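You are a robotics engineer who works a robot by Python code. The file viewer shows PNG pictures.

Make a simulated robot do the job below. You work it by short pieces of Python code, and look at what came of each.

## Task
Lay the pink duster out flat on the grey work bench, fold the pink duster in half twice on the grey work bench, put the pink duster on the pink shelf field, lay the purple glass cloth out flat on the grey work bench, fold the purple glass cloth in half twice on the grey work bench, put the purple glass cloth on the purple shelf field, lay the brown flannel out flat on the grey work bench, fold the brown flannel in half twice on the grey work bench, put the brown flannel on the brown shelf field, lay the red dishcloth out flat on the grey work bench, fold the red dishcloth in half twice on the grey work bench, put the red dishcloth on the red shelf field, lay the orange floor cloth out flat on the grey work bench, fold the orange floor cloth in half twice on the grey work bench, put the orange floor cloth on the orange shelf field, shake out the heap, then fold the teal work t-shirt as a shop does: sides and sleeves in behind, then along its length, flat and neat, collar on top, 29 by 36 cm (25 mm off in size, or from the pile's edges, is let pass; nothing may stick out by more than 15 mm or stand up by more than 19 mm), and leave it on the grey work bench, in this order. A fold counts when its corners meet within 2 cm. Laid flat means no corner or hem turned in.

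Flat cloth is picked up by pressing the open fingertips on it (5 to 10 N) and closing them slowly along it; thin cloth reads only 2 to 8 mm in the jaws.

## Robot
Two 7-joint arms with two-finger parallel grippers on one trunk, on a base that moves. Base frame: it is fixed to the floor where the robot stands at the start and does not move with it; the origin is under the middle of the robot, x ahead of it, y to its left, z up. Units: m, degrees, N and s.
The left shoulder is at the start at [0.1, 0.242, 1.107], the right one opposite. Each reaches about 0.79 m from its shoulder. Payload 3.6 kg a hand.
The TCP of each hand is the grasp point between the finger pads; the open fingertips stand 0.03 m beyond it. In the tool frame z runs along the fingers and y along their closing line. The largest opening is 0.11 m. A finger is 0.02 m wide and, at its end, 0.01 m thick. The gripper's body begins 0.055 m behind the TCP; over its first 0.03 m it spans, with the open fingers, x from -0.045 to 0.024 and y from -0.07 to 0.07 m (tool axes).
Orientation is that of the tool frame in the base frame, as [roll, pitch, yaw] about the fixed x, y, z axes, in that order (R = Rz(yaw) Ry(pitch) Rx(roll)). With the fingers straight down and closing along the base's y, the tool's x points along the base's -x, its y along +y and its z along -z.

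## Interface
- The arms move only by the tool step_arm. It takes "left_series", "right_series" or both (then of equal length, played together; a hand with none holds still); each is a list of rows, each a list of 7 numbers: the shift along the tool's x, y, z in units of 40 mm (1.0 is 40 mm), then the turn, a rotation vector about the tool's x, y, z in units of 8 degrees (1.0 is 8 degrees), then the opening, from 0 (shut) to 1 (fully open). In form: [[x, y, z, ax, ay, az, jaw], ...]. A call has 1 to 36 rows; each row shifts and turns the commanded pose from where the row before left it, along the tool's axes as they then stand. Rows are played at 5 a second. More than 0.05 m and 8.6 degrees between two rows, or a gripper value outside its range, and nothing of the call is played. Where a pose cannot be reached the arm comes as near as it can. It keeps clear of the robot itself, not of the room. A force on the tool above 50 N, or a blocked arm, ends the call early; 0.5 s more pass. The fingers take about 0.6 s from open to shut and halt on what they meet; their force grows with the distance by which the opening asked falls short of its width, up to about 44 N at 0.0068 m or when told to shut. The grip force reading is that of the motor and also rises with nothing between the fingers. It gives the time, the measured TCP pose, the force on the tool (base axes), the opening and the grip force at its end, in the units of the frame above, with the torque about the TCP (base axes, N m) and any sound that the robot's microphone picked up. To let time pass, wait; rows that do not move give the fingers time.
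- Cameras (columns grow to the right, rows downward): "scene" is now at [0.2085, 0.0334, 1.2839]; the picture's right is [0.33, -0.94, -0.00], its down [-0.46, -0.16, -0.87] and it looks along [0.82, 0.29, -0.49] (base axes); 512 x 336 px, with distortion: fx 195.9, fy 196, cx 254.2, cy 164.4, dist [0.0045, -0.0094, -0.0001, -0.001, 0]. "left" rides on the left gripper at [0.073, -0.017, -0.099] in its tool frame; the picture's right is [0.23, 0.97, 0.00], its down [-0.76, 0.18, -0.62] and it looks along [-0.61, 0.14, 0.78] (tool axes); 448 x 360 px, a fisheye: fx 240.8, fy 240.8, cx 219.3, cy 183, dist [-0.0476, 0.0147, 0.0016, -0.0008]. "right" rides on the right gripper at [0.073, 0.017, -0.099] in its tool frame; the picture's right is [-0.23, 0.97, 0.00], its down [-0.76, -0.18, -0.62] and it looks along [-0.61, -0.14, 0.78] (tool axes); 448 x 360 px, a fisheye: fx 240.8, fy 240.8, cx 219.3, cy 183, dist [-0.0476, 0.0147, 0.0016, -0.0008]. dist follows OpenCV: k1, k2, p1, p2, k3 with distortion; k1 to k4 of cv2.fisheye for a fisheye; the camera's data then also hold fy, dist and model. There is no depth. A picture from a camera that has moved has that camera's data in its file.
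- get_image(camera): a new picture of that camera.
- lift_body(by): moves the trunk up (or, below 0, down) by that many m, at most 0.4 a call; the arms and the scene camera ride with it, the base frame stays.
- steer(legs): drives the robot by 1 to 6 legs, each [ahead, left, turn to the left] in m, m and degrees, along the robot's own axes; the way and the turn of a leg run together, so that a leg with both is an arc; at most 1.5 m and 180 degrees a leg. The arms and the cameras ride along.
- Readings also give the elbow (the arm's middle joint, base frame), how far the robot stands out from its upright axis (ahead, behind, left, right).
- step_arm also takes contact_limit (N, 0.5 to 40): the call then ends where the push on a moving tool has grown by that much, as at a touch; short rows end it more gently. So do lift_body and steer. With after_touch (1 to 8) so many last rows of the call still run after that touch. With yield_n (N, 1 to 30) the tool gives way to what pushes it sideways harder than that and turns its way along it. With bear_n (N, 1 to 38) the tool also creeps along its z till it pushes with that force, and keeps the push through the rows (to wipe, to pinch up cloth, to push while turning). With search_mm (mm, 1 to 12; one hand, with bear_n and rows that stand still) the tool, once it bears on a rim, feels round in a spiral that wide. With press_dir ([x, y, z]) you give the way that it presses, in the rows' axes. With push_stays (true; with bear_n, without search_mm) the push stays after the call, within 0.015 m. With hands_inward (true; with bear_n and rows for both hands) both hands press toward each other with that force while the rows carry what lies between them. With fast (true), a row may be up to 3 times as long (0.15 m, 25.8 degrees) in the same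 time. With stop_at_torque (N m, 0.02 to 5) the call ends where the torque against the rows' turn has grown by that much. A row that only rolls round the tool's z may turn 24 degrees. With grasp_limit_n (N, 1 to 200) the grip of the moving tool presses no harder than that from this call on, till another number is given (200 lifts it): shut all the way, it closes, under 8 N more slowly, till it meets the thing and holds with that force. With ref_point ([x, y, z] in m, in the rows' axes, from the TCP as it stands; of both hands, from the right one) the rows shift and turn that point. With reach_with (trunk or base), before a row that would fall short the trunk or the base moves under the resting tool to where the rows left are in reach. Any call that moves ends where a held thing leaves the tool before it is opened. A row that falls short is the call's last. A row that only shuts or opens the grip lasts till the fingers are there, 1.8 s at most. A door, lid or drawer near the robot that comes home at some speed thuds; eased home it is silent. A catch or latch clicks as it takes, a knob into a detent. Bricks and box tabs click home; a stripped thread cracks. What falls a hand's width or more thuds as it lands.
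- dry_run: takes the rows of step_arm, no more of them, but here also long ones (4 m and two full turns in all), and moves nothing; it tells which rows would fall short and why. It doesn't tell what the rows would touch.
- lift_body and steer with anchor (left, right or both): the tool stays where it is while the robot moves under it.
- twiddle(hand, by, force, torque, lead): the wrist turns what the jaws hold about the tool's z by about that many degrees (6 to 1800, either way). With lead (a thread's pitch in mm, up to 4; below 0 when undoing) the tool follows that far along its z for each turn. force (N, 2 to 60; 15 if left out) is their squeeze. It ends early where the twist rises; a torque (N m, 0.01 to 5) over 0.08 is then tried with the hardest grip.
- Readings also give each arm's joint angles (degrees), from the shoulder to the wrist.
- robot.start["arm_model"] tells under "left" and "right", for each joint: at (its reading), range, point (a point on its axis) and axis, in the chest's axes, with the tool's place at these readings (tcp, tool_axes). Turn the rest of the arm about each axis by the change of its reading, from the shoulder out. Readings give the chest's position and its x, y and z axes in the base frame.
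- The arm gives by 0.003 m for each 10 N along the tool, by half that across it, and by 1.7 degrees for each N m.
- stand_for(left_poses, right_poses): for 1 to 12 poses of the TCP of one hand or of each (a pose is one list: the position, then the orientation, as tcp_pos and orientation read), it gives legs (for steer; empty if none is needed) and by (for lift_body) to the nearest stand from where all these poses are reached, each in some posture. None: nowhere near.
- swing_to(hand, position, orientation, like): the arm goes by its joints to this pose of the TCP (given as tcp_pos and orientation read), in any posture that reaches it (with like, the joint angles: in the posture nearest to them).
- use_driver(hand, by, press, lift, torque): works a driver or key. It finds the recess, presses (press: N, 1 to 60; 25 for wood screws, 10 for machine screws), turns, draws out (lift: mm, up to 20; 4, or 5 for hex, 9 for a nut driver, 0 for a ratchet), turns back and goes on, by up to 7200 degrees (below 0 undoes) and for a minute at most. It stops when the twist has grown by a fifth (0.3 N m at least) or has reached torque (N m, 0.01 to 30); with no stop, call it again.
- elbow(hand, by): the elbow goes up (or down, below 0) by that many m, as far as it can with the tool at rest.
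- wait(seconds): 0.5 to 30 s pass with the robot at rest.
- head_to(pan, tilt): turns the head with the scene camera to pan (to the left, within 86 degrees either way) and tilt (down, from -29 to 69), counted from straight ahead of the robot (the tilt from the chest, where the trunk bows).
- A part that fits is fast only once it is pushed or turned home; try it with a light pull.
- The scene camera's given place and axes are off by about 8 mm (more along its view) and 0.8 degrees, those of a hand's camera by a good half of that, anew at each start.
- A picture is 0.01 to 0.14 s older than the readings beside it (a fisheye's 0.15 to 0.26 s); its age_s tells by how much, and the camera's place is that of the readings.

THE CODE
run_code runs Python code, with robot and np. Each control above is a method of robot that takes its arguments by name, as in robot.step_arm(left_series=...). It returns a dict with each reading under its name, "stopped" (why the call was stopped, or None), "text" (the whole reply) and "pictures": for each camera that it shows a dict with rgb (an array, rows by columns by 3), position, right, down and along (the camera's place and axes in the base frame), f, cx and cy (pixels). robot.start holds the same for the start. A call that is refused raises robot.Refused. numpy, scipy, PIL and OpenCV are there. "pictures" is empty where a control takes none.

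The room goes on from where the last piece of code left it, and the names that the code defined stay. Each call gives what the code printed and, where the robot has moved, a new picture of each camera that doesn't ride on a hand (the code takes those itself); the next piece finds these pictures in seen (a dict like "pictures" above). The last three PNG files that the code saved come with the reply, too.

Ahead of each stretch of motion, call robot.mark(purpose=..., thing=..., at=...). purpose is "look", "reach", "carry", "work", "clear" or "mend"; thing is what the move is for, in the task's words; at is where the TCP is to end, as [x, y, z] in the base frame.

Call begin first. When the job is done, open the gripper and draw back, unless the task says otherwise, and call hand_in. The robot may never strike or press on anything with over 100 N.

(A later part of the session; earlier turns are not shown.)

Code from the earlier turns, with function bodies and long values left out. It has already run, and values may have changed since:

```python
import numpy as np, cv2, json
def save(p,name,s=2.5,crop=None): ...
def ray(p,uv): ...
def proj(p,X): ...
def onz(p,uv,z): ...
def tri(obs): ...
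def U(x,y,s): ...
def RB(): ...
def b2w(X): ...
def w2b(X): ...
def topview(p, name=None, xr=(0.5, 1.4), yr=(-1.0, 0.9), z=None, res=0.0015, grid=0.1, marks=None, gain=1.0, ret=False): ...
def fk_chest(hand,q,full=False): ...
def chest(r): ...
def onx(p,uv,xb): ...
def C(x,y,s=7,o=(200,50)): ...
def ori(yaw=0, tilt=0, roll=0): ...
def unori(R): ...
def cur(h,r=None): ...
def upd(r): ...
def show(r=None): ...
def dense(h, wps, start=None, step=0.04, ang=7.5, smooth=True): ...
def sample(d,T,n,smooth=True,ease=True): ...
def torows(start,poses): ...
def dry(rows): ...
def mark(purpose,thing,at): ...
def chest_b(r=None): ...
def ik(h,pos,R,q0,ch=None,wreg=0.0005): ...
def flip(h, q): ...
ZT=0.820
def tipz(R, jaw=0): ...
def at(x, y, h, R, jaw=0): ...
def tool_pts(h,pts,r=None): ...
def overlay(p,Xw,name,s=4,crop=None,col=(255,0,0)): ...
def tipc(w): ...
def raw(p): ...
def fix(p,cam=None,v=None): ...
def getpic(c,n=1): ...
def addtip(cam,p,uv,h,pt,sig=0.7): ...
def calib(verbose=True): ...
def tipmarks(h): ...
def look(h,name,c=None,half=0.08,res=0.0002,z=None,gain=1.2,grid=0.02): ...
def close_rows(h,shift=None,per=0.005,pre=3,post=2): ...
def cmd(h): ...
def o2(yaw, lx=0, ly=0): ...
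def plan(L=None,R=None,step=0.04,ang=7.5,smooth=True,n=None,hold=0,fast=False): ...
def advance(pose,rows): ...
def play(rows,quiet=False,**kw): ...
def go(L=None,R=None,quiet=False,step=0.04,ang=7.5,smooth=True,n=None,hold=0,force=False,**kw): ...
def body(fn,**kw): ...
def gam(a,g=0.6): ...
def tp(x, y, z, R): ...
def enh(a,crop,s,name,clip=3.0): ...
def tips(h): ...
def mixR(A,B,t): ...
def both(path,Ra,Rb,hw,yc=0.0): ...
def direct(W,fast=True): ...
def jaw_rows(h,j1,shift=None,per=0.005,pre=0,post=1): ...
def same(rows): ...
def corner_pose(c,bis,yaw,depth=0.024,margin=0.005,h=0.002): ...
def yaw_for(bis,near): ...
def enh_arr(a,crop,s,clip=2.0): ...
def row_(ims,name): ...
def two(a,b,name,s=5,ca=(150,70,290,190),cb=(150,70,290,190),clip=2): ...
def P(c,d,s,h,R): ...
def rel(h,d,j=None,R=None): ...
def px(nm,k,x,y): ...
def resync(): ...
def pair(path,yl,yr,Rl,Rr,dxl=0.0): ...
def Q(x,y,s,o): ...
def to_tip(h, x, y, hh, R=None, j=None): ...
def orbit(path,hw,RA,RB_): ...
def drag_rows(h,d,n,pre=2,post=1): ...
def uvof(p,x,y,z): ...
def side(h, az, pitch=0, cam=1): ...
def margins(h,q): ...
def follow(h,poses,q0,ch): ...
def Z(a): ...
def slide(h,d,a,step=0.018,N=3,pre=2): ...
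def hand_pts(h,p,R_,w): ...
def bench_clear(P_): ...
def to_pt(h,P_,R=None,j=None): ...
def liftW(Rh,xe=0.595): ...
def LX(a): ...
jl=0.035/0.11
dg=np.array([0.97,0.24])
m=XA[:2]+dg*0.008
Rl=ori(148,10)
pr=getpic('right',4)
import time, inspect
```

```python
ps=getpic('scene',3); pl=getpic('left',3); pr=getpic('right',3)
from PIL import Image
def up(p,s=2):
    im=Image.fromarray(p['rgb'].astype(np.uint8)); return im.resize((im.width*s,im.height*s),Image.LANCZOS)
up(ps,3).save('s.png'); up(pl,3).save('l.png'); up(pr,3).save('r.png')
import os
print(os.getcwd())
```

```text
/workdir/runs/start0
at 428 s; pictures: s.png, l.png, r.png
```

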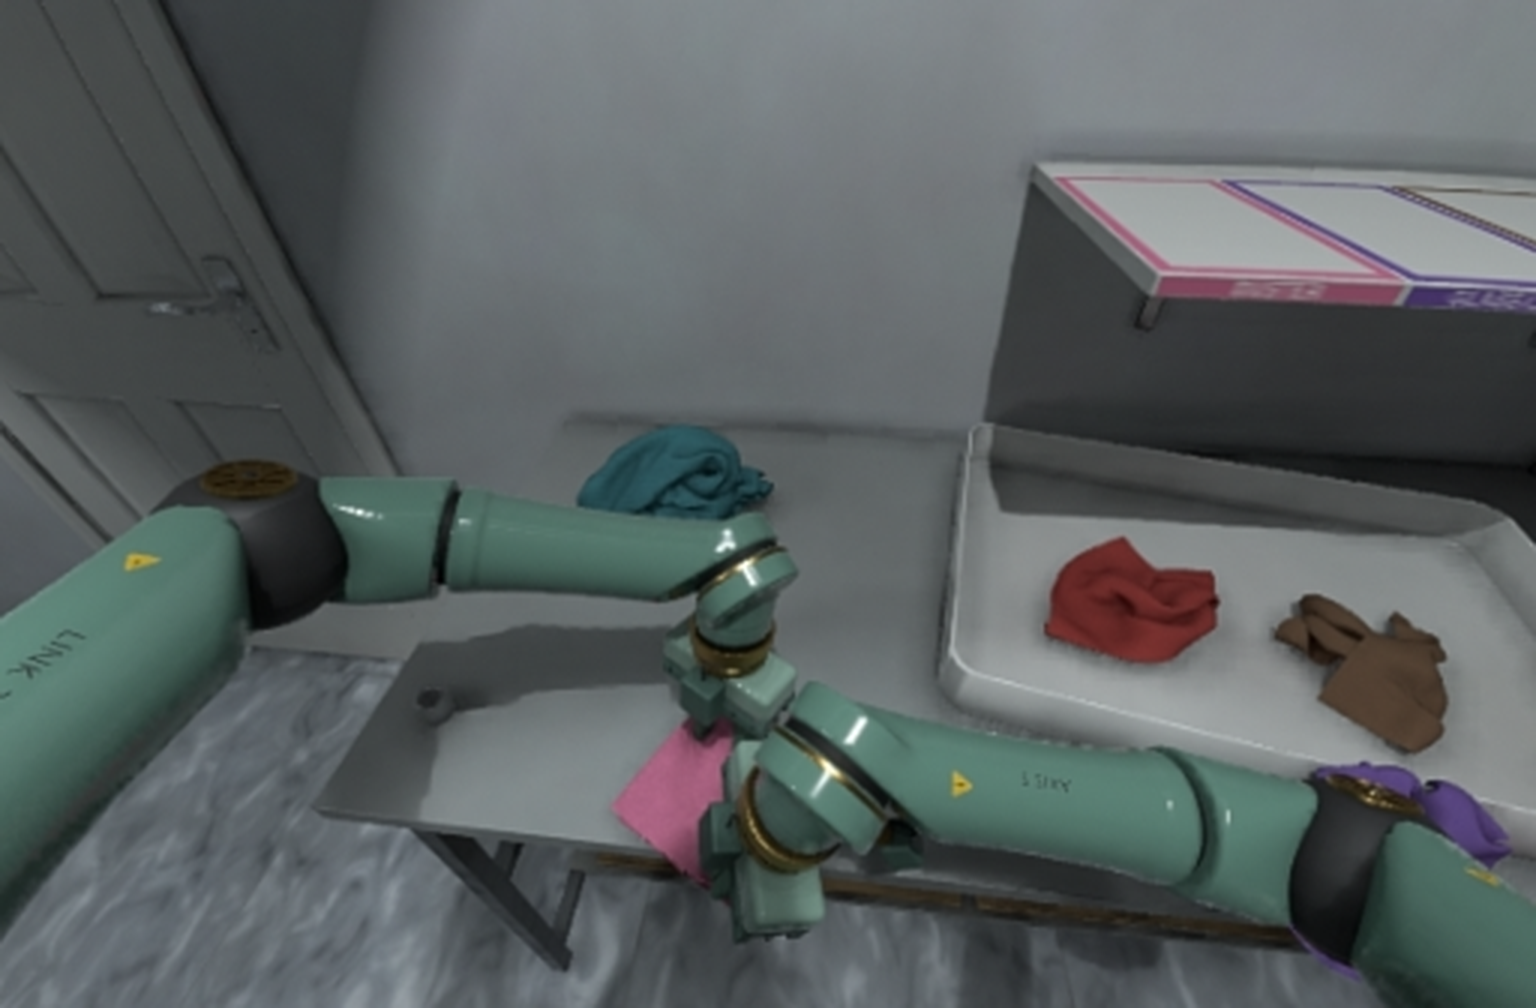

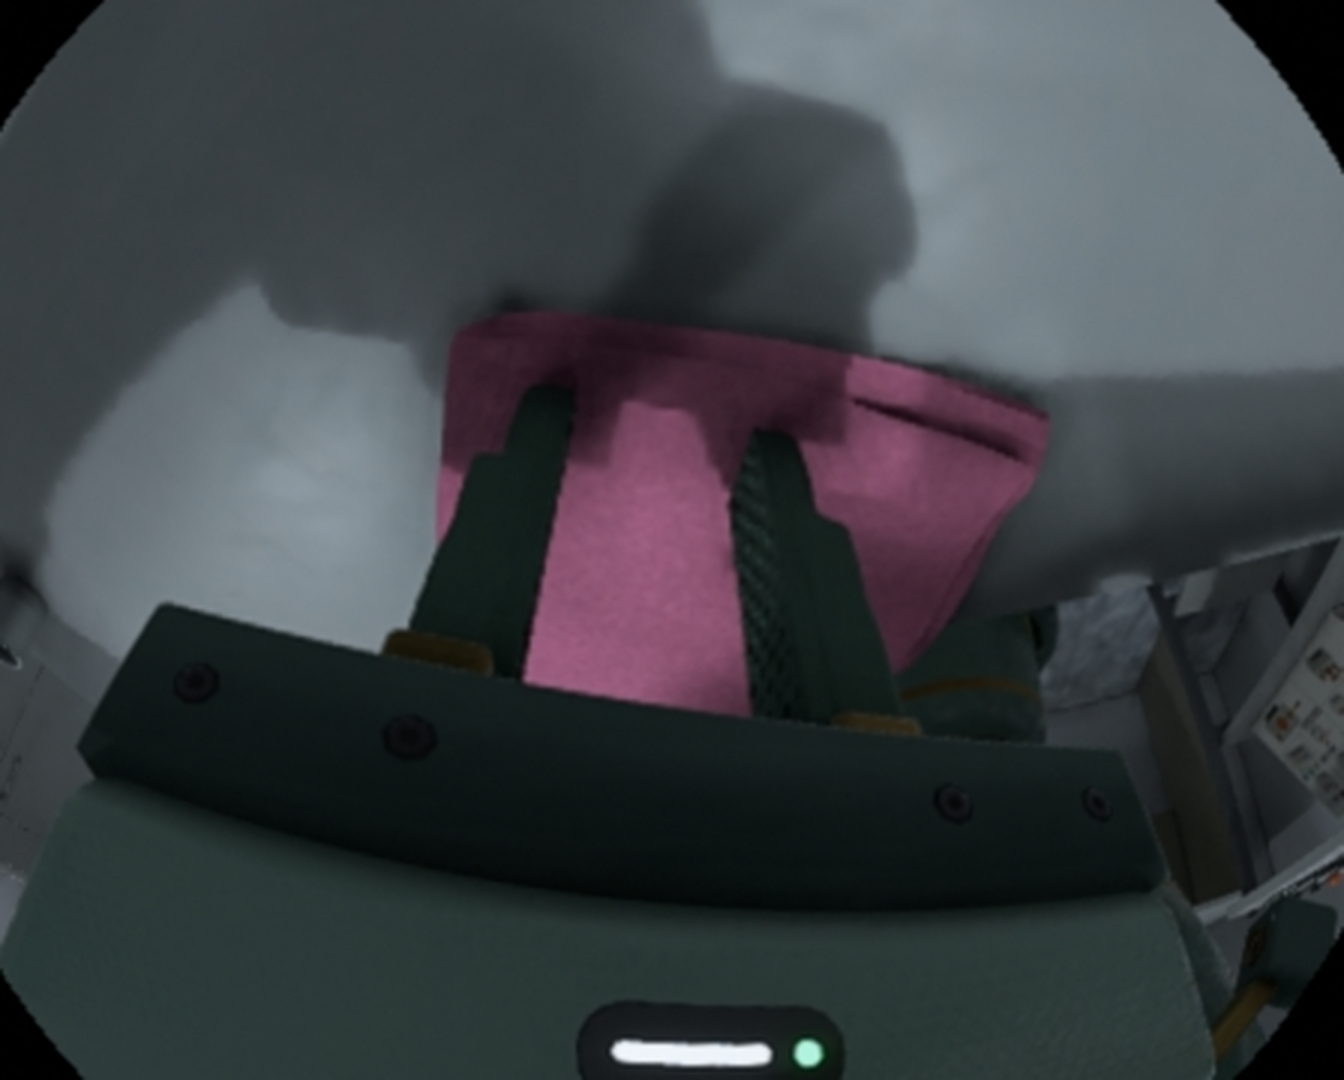

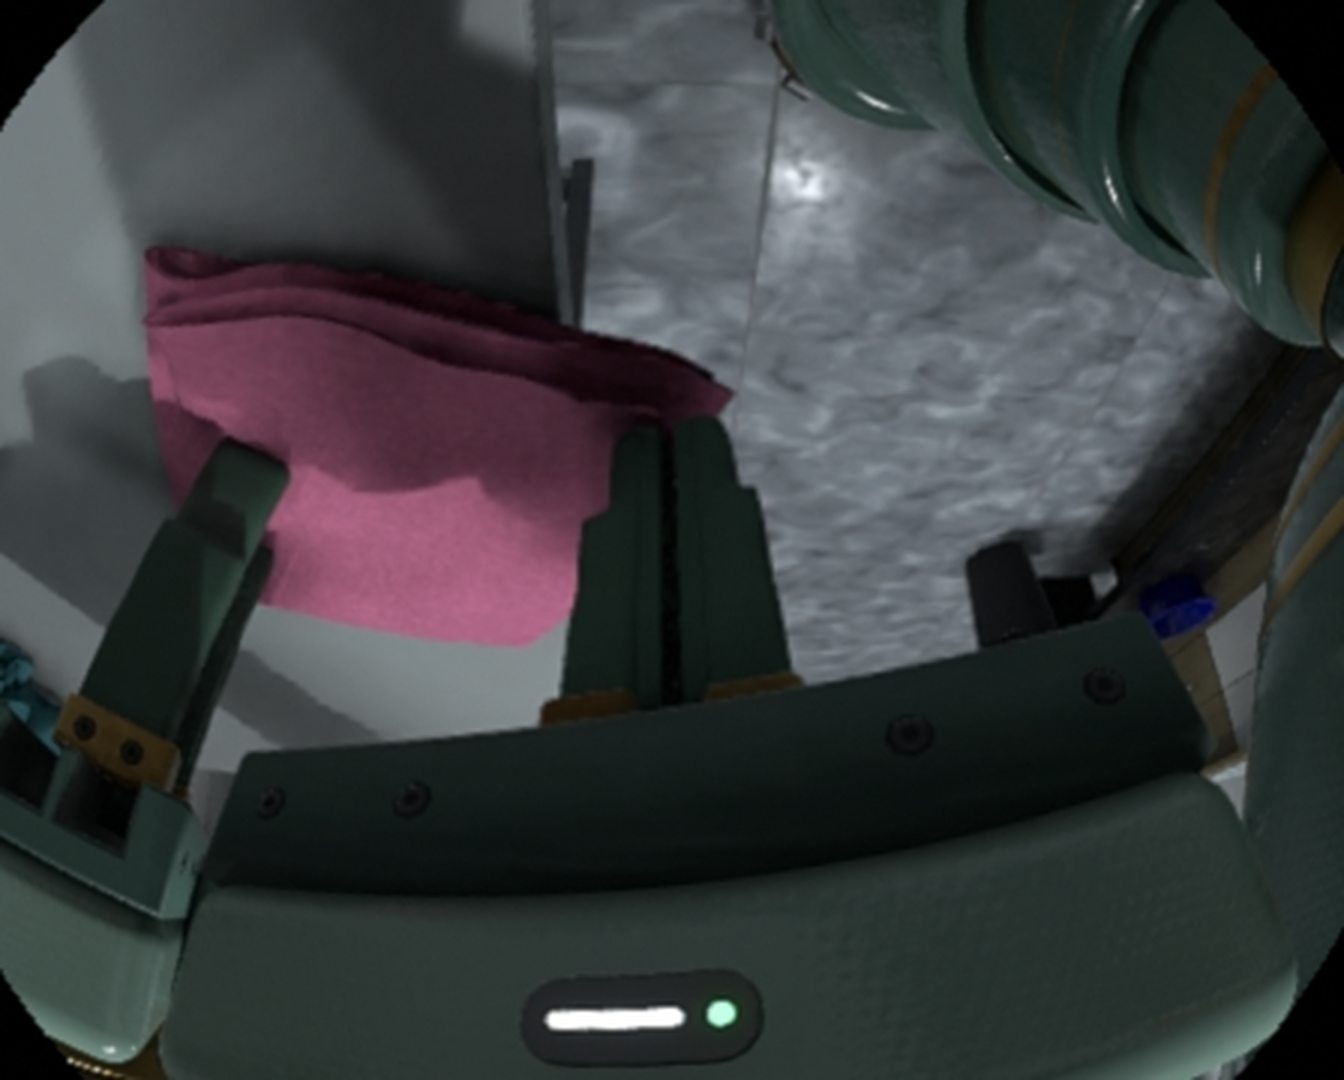

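```python
t0=time.time()
p,Rc=cmd('right')
print(tips('right'))
R1=ori(80,58,0)
P1=np.array([0.555,-0.075,0.835])
mark('clear','pink duster',P1)
Rm=mixR(Rc,R1,0.15) if True else Rc
path=[(p+np.array([-0.004,-0.001,0.0]),Rc,0.14),(p+np.array([-0.035,-0.012,0.004]),Rc,0.2),(np.array([0.56,-0.06,0.865]),mixR(Rc,R1,0.4),0.3),(P1,R1,0.5)]
rows=plan(R=path,step=0.02)
print(len(rows['right']),dry(rows))
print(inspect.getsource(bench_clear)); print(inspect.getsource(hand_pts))
print([bench_clear('right',a,b,c) for a,b,c in path])
```

```text
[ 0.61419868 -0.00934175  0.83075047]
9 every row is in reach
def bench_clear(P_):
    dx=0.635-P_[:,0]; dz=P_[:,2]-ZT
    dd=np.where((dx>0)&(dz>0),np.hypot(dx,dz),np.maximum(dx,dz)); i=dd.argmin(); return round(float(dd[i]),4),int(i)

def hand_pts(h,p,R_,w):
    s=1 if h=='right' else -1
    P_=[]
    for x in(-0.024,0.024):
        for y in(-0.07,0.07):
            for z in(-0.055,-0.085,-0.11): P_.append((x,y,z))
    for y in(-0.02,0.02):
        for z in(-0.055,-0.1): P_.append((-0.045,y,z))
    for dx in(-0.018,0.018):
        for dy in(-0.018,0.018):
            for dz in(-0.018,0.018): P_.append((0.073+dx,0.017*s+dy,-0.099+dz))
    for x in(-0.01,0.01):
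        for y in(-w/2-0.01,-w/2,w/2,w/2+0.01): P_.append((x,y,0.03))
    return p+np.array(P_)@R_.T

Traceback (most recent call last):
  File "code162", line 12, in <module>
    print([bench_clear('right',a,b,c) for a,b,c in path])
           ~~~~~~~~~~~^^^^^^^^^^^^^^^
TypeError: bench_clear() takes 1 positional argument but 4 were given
at 428 s; pictures: scene
```

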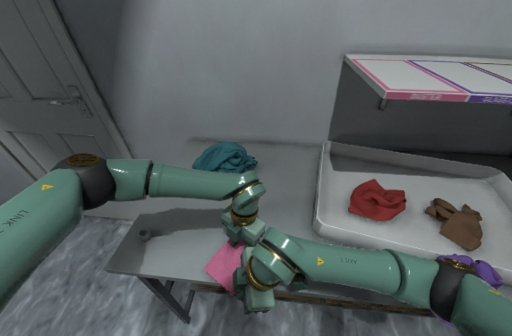

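```python
print([bench_clear(hand_pts('right',a,b,c*0.11)) for a,b,c in path])
t0=time.time()
r=go(R=path[:1],step=0.02,hold=2,quiet=True)
r=go(R=path[1:],step=0.025)
pr=getpic('right',3); up(pr,3).save('r.png')
print(time.time()-t0)
```

```text
[(0.0106, 28), (0.036, 28), (0.05, 28), (0.032, 6)]
t 431.1 stopped: None
  left [0.7317 0.0045 0.8547] [148.   10.1   0. ] F [ 0.3 -0.7  5.9] w 0.0343 g 0.1 q [87, 17, -106, 89, -121, 93, 14]
  right [ 0.555  -0.074   0.8367] [80.  58.1  0.1] F [ 0.2 -0.7  0.9] w 0.0555 g 0.1 q [14, 42, -61, 126, -146, 40, 146]
  base [ 0.299 -0.063] -0.1 chest [ 0.344 -0.065  1.209] bow 7.4 trunk [-0.323, 0.44]
16.219856023788452
at 431 s; pictures: scene, r.png
```

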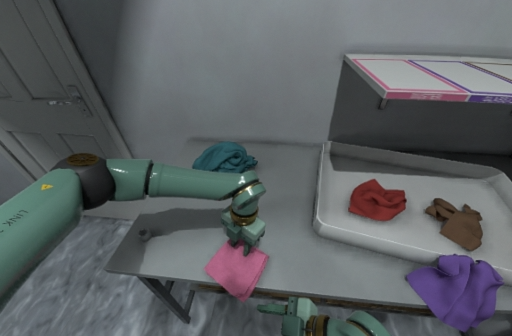

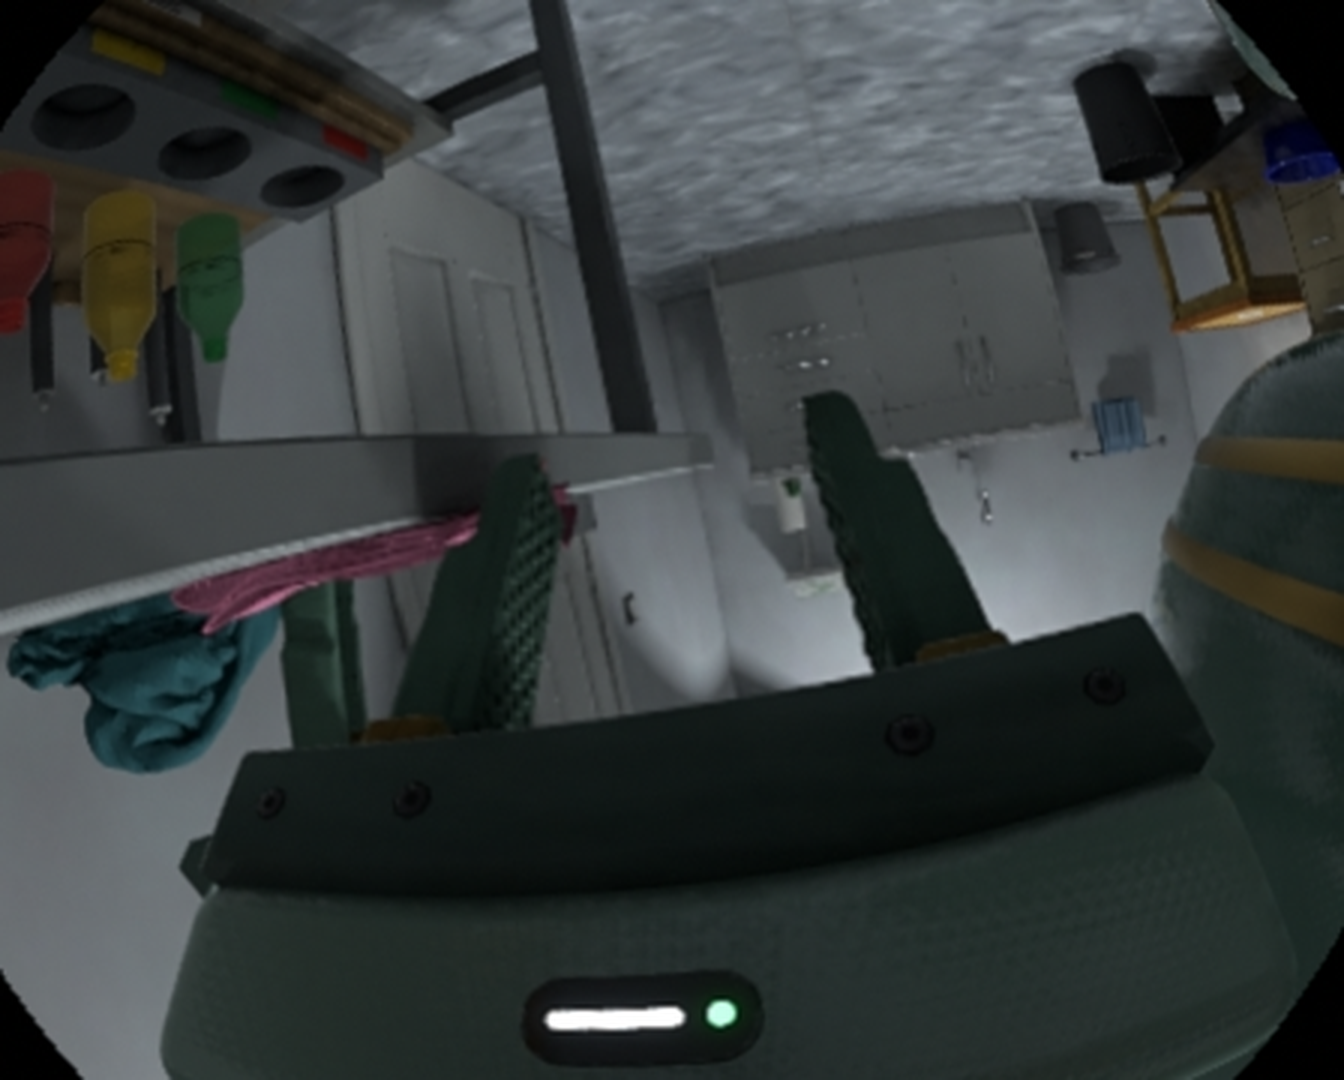

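```python
mark('look','pink duster',cur('right')[0])
r=play({'right':[[0,0,0,0,0,0,0.05]]},quiet=True)
pr=getpic('right',4)
def crop_(p,box,s,name,rot=0,gain=1.5):
    im=Image.fromarray(np.clip(p['rgb']*gain,0,255).astype(np.uint8)).crop(box); im=im.resize((im.width*s,im.height*s),Image.BICUBIC)
    if rot: im=im.rotate(rot,expand=True)
    if name: im.save(name)
    return im
crop_(pr,(50,120,230,230),8,'r.png',180,1.8)
```

```text
at 432 s; pictures: scene, r.png
```

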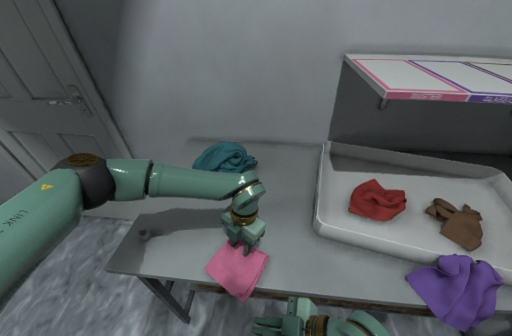

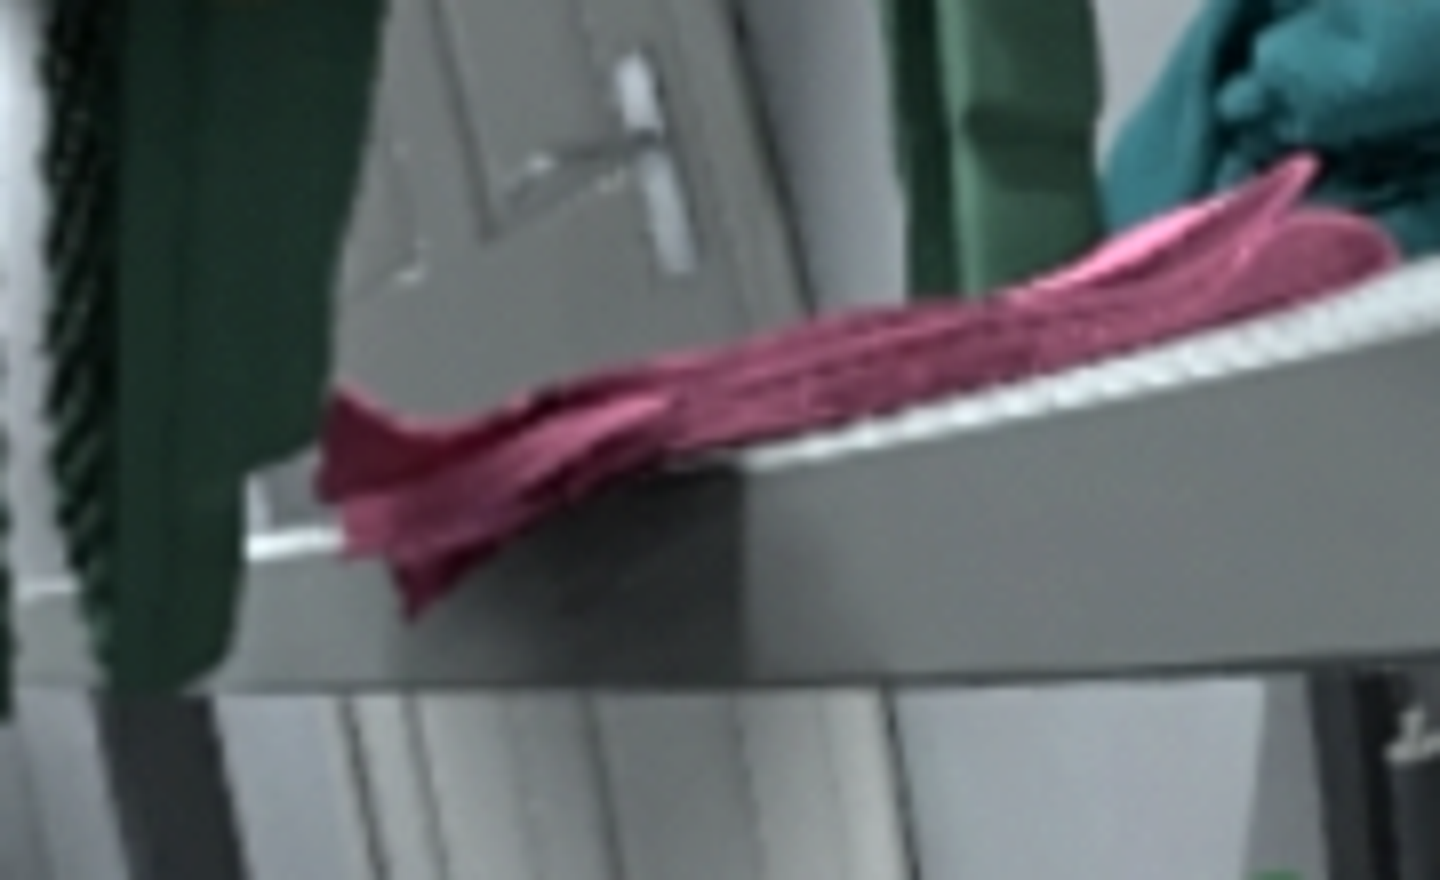

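```python
prA=pr
R2=ori(75,76,0); P2=np.array([0.552,-0.04,0.805])
print(bench_clear(hand_pts('right',P2,R2,0.005)))
mark('look','pink duster',P2)
r=go(R=[(P2,R2,0.05)],step=0.025)
pr=getpic('right',4); prB=pr
up(pr,2).rotate(180).save('r0.png')
u=uvof(pr,0.61,-0.015,0.815); print(u)
box=(int(u[0])-70,int(u[1])-50,int(u[0])+50,int(u[1])+50); print(box)
crop_(pr,box,10,'r.png',180,2.2)
```

```text
(0.0307, 6)
t 433.1 stopped: None
  left [0.7317 0.0044 0.8547] [148.   10.1   0. ] F [0.1 0.1 4.5] w 0.0343 g 0.3 q [87, 17, -106, 89, -121, 93, 14]
  right [ 0.5525 -0.0408  0.8048] [74.3 76.   0.6] F [-1.1  0.1 -0.7] w 0.0062 g 0.1 q [22, 39, -81, 110, -113, -3, 135]
  base [ 0.299 -0.063] -0.1 chest [ 0.344 -0.065  1.209] bow 7.4 trunk [-0.323, 0.44]
[162.77763122 185.86004766]
(92, 135, 212, 235)
at 433 s; pictures: scene, r0.png, r.png
```

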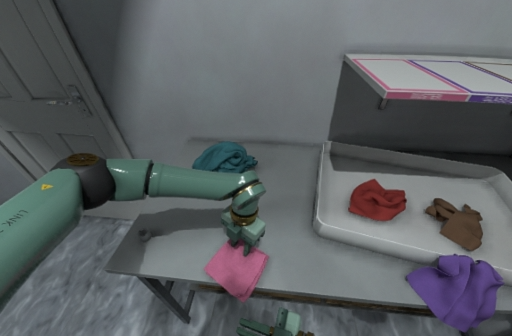

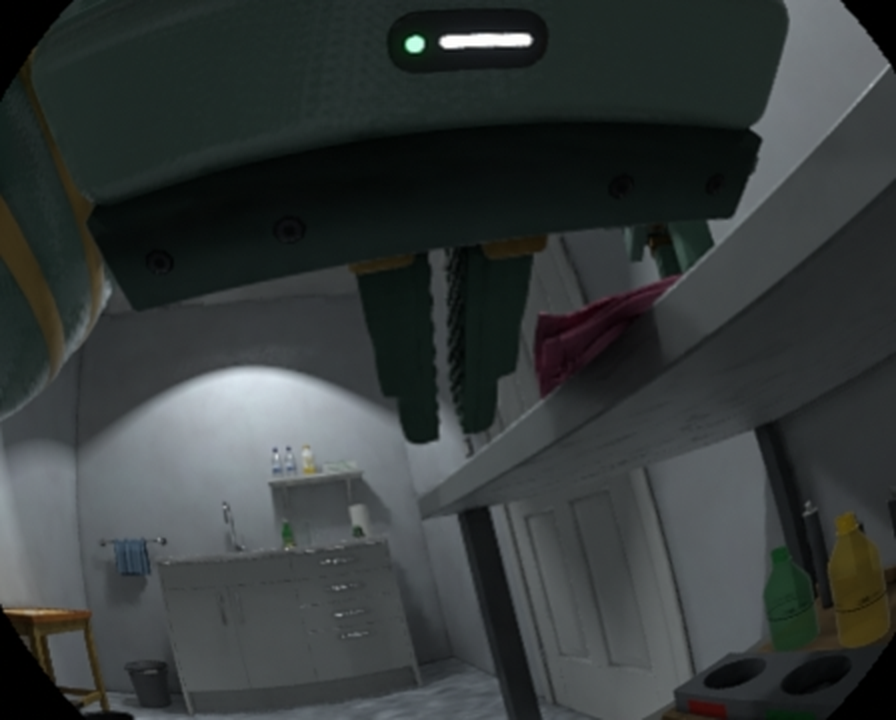

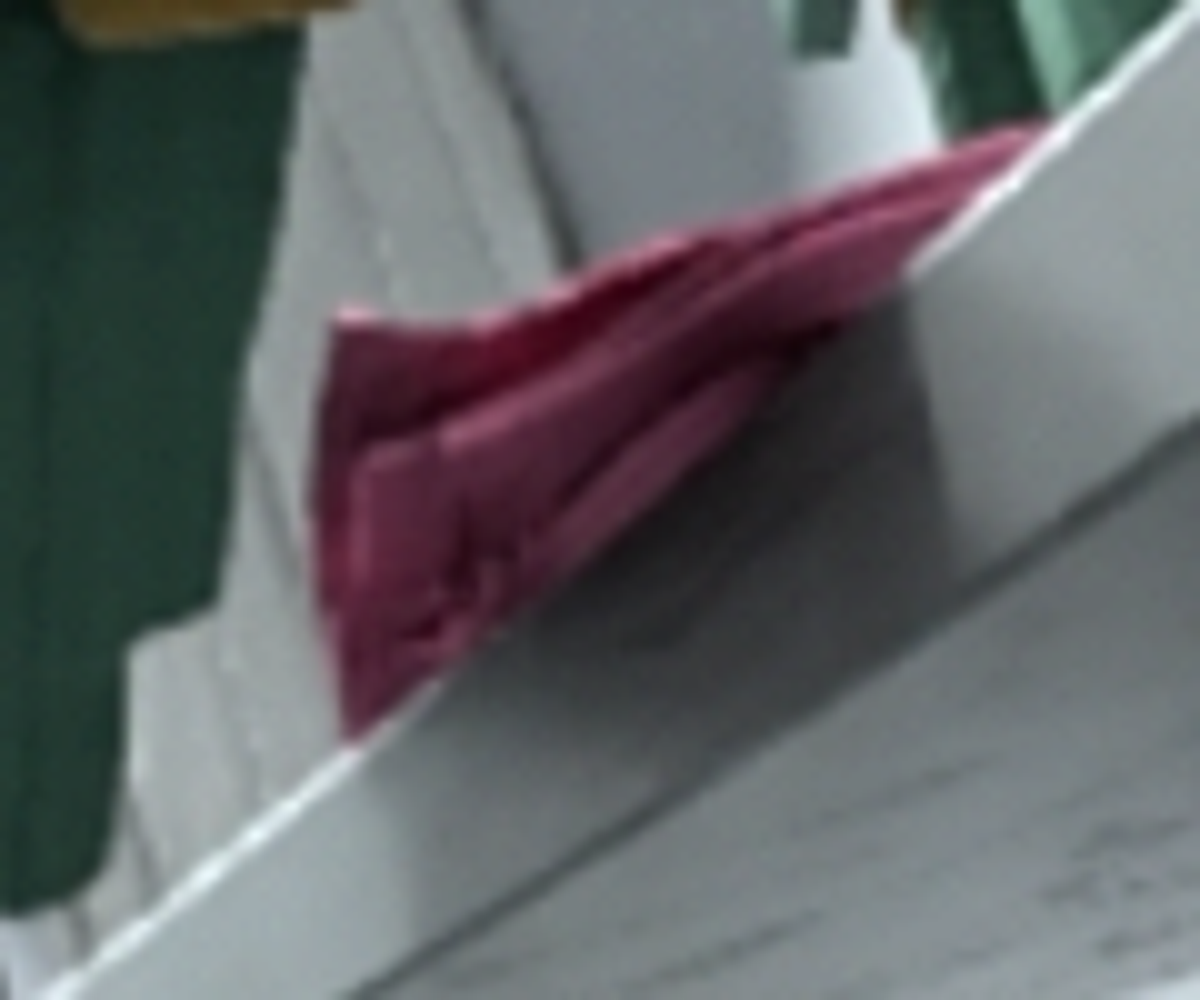

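```python
qa=lambda x,y:(230-x/8-.5,230-y/8-.5); qb=lambda x,y:(212-x/10-.5,235-y/10-.5)
for n,a,b in [('A',(340,385),(340,315)),('B',(345,550),(365,460)),('D',(410,620),(440,440)),('C1',(410,620),(400,650)),('C2',(575,500),(490,570)),('C3',(410,620),(490,570)),('C4',(575,500),(520,545)),('B2',(318,495),(365,460)),('D2',(345,550),(440,440))]:
    print(n,tri([(prA,qa(*a)),(prB,qb(*b))]))
pB=getpic('right',8)
import cv2
def enh2(p,box,s,name,rot=0,lo=None,hi=None):
    a=p['rgb'][box[1]:box[3],box[0]:box[2]].astype(np.float32)
    g=a[...,0]
    g=cv2.resize(g,None,fx=s,fy=s,interpolation=cv2.INTER_LANCZOS4)
    g=g+1.2*(g-cv2.GaussianBlur(g,(0,0),s*1.0))
    lo=np.percentile(g,2) if lo is None else lo; hi=np.percentile(g,90) if hi is None else hi
    im=Image.fromarray(np.clip((g-lo)/(hi-lo)*255,0,255).astype(np.uint8))
    if rot: im=im.rotate(rot,expand=True)
    if name: im.save(name)
    return im
enh2(pB,(122,155,192,210),18,'r.png',180,15,70)
enh2(prA,(130,145,200,190),18,'r0.png',180,15,110)
```

```text
A (array([0.46720118, 0.38932407, 0.83496478]), [0.4191567380444841, 0.4562820697969612])
B (array([0.46684258, 0.37787982, 0.8178482 ]), [0.11616242241456294, 0.13120119607124853])
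D (array([0.47444711, 0.3636012 , 0.81097252]), [1.910607578510757, 2.1910902273372113])
C1 (array([0.46493861, 0.39850558, 0.80904774]), [2.403063254980375, 2.7361933719435902])
C2 (array([0.47744995, 0.42220673, 0.81925979]), [7.280947056157653, 8.018250044608141])
C3 (array([0.47177954, 0.38272233, 0.80888057]), [1.014548328666661, 1.1588899212562327])
C4 (array([0.47952908, 0.41760951, 0.81917415]), [6.036701802152624, 6.644423646176372])
B2 (array([0.46411065, 0.38823541, 0.82312503]), [2.278698026632086, 2.542242556171036])
D2 (array([0.47051909, 0.3730705 , 0.81677337]), [3.0664423911936423, 3.467074809484491])
at 433 s; pictures: r.png, r0.png
```

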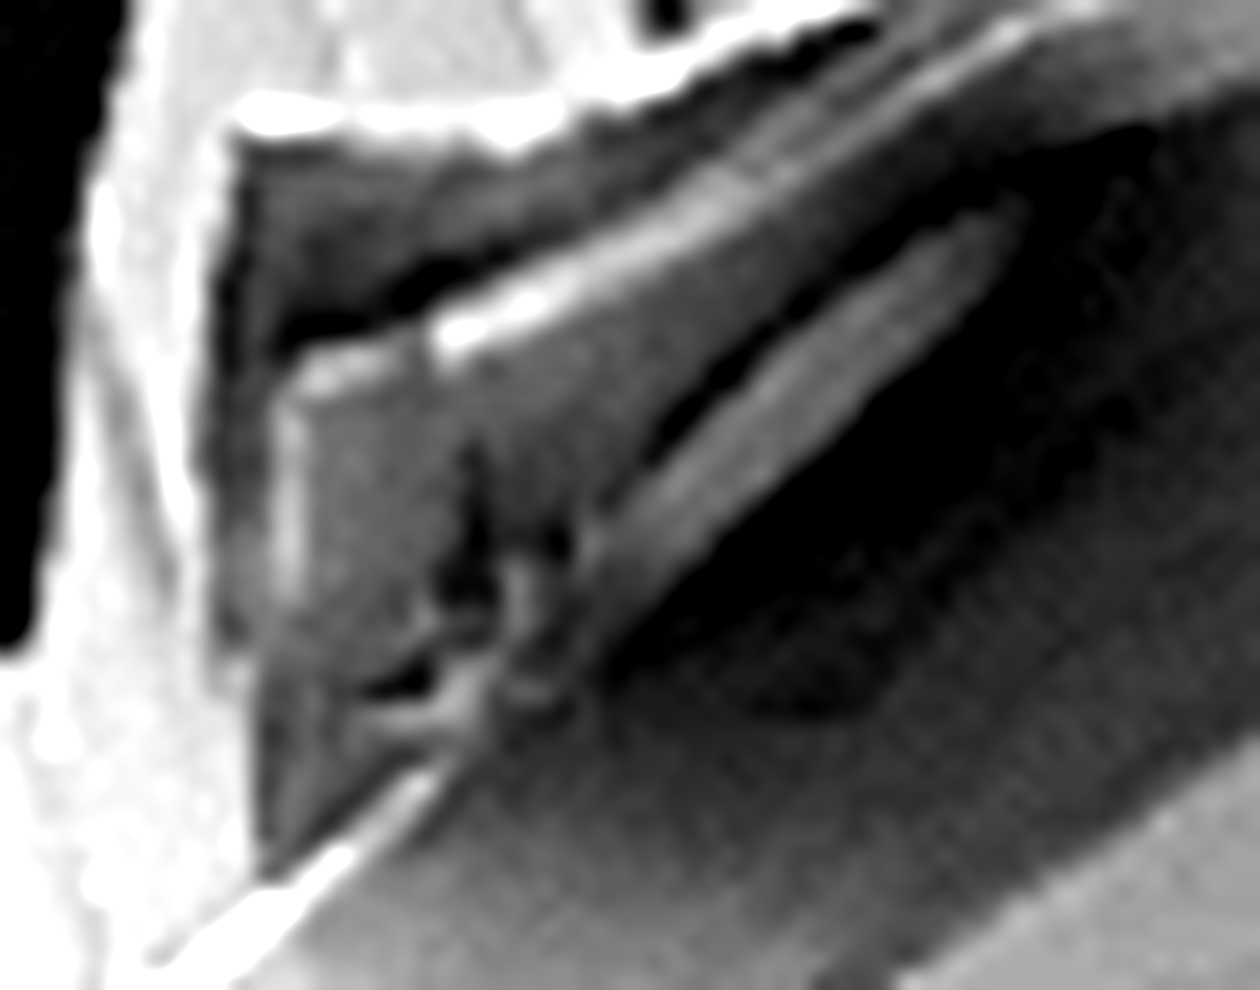

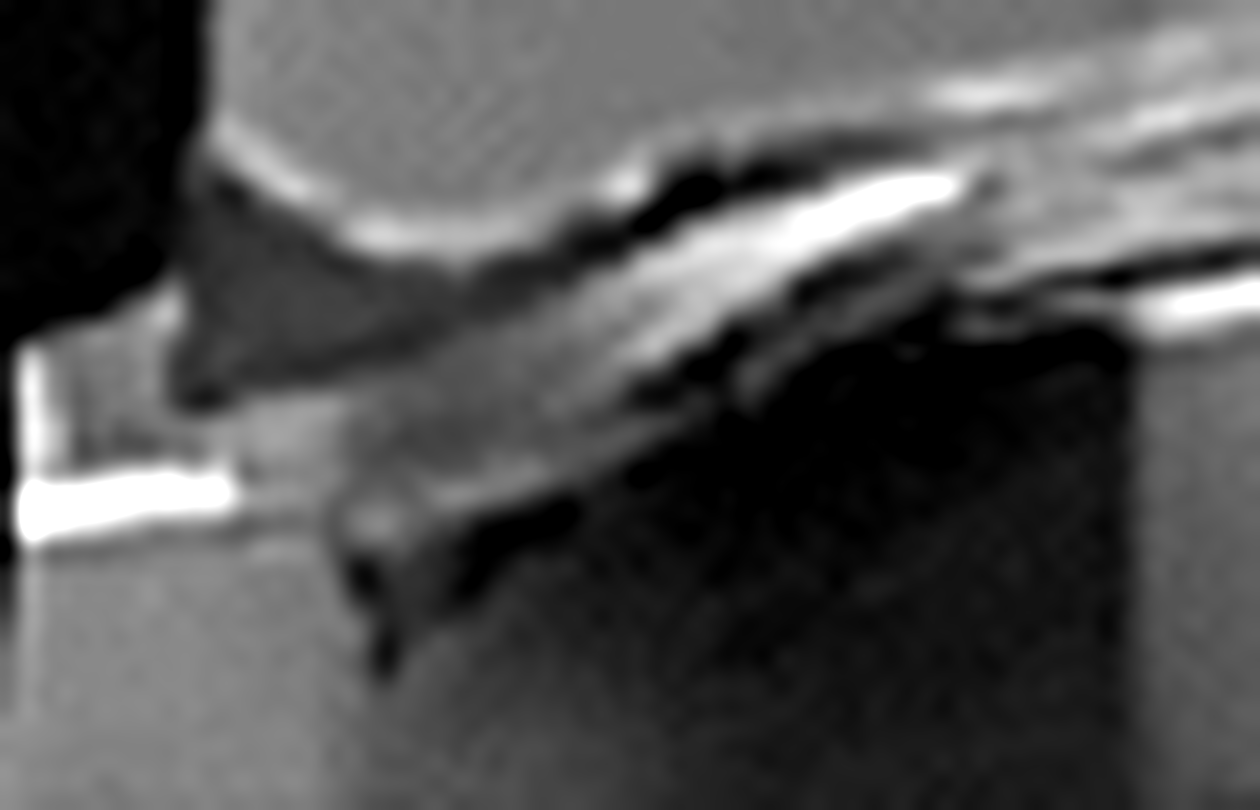

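```python
from PIL import ImageDraw
im=enh2(pB,(122,155,192,210),18,None,180,10,75).convert('RGB'); d=ImageDraw.Draw(im)
for uvA,col in [((178.1,152.3),'yellow'),((200-240/18-.5,190-540/18-.5),'cyan'),((200-360/18-.5,190-520/18-.5),'red')]:
    rr=ray(prA,uvA)[0]
    for s in np.arange(0.17,0.26,0.01):
        X=prA['position']+s*rr; u=proj(pB,X)[0]; x=(192-.5-u[0])*18; y=(210-.5-u[1])*18
        d.ellipse([x-4,y-4,x+4,y+4],fill=col); d.text((x+6,y-5),'%.3f %.3f %.3f'%tuple(w2b(X)),fill=col)
im.save('r.png')
```

```text
at 433 s; pictures: r.png
```

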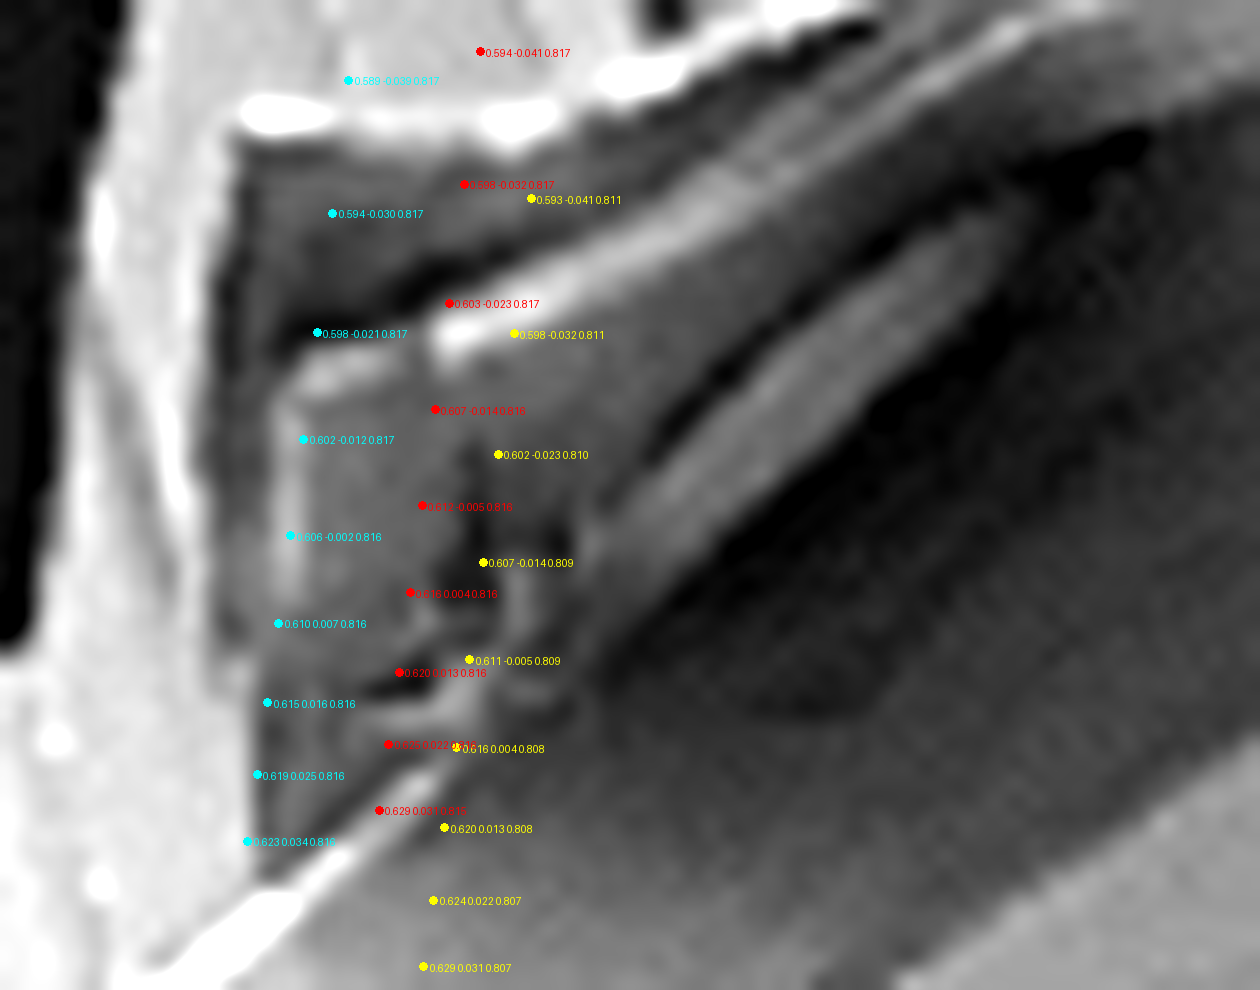

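```python
print(tips('left'),cmd('left')[0],cur('left')[0])
mark('work','pink duster',cur('left')[0]+np.array([0.037,0.0,0]))
r=slide('left',(0.037,0.0),29,step=0.012,N=3)
show(r)
pl=getpic('left',2); up(pl,2).save('l.png')
ps=getpic('scene',3); topview(ps,'t.png',xr=(0.55,0.9),yr=(-0.2,0.2),res=0.0004,grid=0.05,z=ZT+0.008)
```

```text
[0.72727732 0.00718093 0.8251649 ] [0.7317389  0.00439302 0.8547    ] [0.7317389  0.00439302 0.8547    ]
t 435.0 stopped: None
  left [0.7697 0.0046 0.8553] [1.77e+02 1.03e+01 1.00e-01] F [-1.6  0.9  5.8] w 0.0344 g 0.1 q [84, 17, -100, 79, -120, 94, 32]
  right [ 0.5526 -0.0405  0.8048] [74.6 76.   0.5] F [-0.3 -0.2  0.1] w 0.0062 g 0.1 q [22, 39, -81, 110, -113, -2, 135]
  base [ 0.299 -0.063] -0.1 chest [ 0.344 -0.065  1.209] bow 7.4 trunk [-0.323, 0.44]
t 435.0 stopped: None
  left [0.7697 0.0046 0.8553] [1.77e+02 1.03e+01 1.00e-01] F [-1.6  0.9  5.8] w 0.0344 g 0.1 q [84, 17, -100, 79, -120, 94, 32]
  right [ 0.5526 -0.0405  0.8048] [74.6 76.   0.5] F [-0.3 -0.2  0.1] w 0.0062 g 0.1 q [22, 39, -81, 110, -113, -2, 135]
  base [ 0.299 -0.063] -0.1 chest [ 0.344 -0.065  1.209] bow 7.4 trunk [-0.323, 0.44]
at 435 s; pictures: scene, l.png, t.png
```

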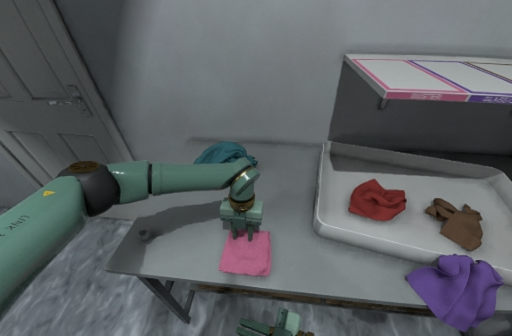

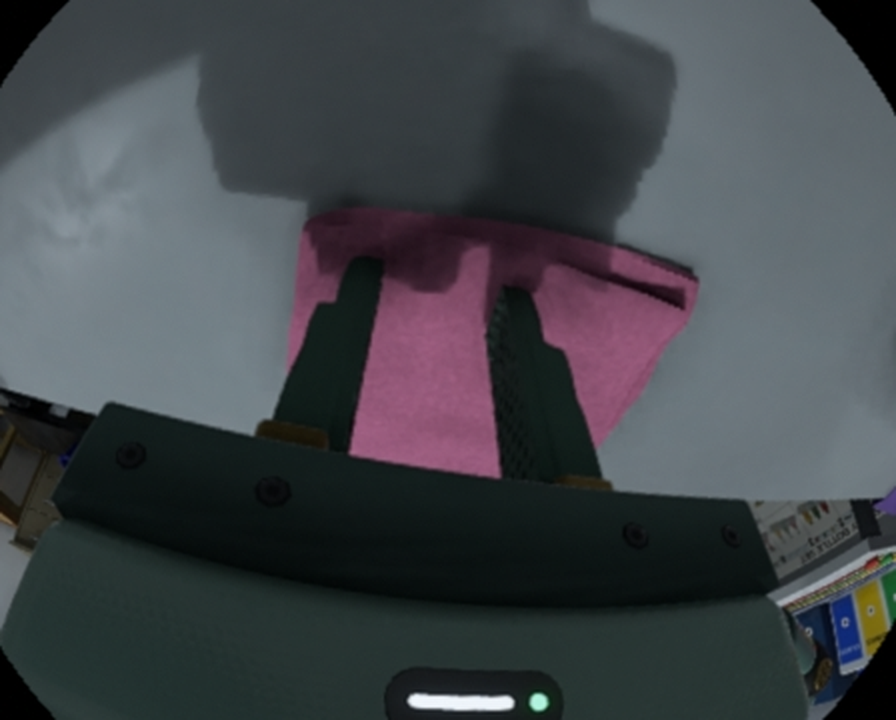

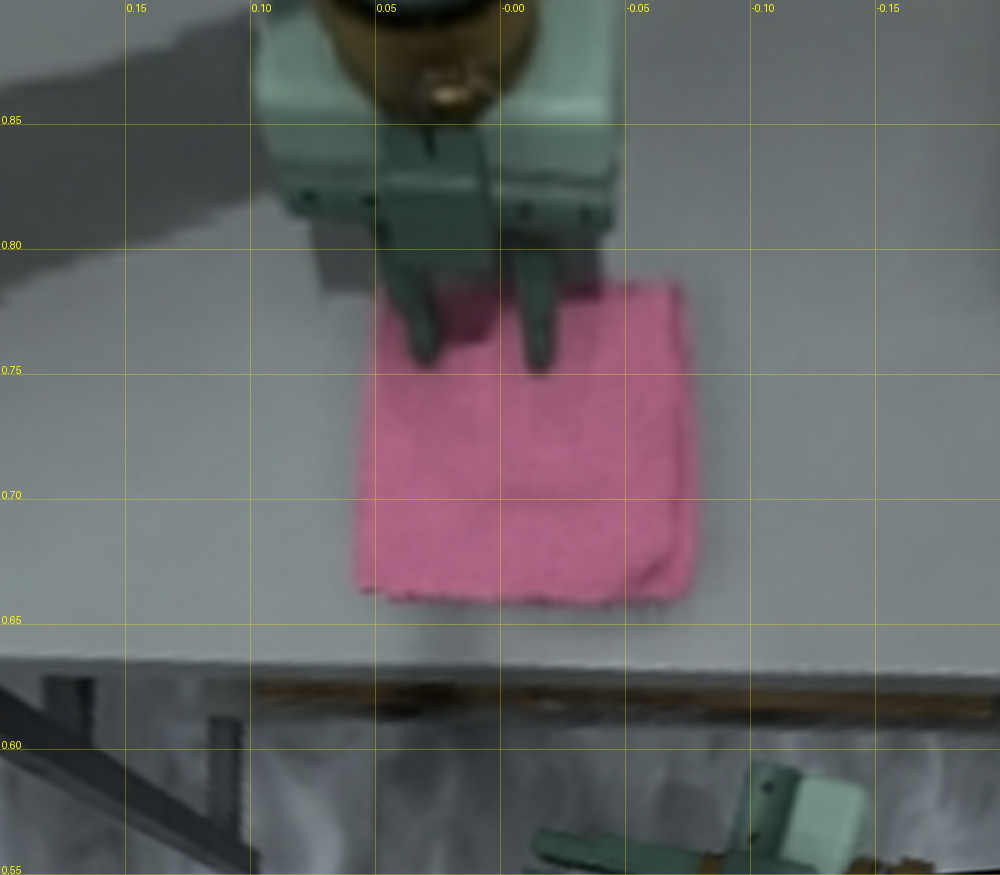

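```python
PL=np.array([0.735,-0.01,0.915]); RL=ori(177,10,0)
mark('clear','pink duster',PL)
p,Rc=cmd('left')
R1=ori(62,56,0); P1=np.array([0.565,-0.095,0.85])
print(bench_clear(hand_pts('right',P1,R1,0.005)))
r=go(L=[(p+np.array([0,0,0.025]),Rc,0.31),(PL,RL,0.31)],R=[(np.array([0.553,-0.06,0.83]),mixR(cmd('right')[1],R1,0.5),0.05),(P1,R1,0.05)],step=0.025,hold=3)
pl=getpic('left',4); pr=getpic('right',4)
def around(p,X,w,h,s,name,rot=0,gain=1.5):
    u=uvof(p,*X); box=(int(u[0])-w,int(u[1])-h,int(u[0])+w,int(u[1])+h); print(name,box,s,rot)
    return crop_(p,box,s,name,rot,gain),box
_,bl=around(pl,(0.665,-0.07,0.83),40,35,14,'l.png')
_,br=around(pr,(0.675,-0.065,0.83),60,35,12,'r.png',180)
```

```text
(0.0496, 24)
t 436.7 stopped: None
  left [ 0.7347 -0.0074  0.9121] [1.77e+02 9.90e+00 1.00e-01] F [ 0.   0.  -1.3] w 0.0345 g 0.0 q [89, 20, -98, 93, -120, 99, 40]
  right [ 0.5651 -0.0963  0.851 ] [62.4 56.4 -0.2] F [-0.4  0.2 -0.8] w 0.0062 g 0.0 q [-22, 15, -25, 134, -164, 64, 121]
  base [ 0.299 -0.063] -0.1 chest [ 0.344 -0.065  1.21 ] bow 7.4 trunk [-0.323, 0.44]
l.png (233, 136, 313, 206) 14 0
r.png (83, 135, 203, 205) 12 180
at 437 s; pictures: scene, l.png, r.png
```

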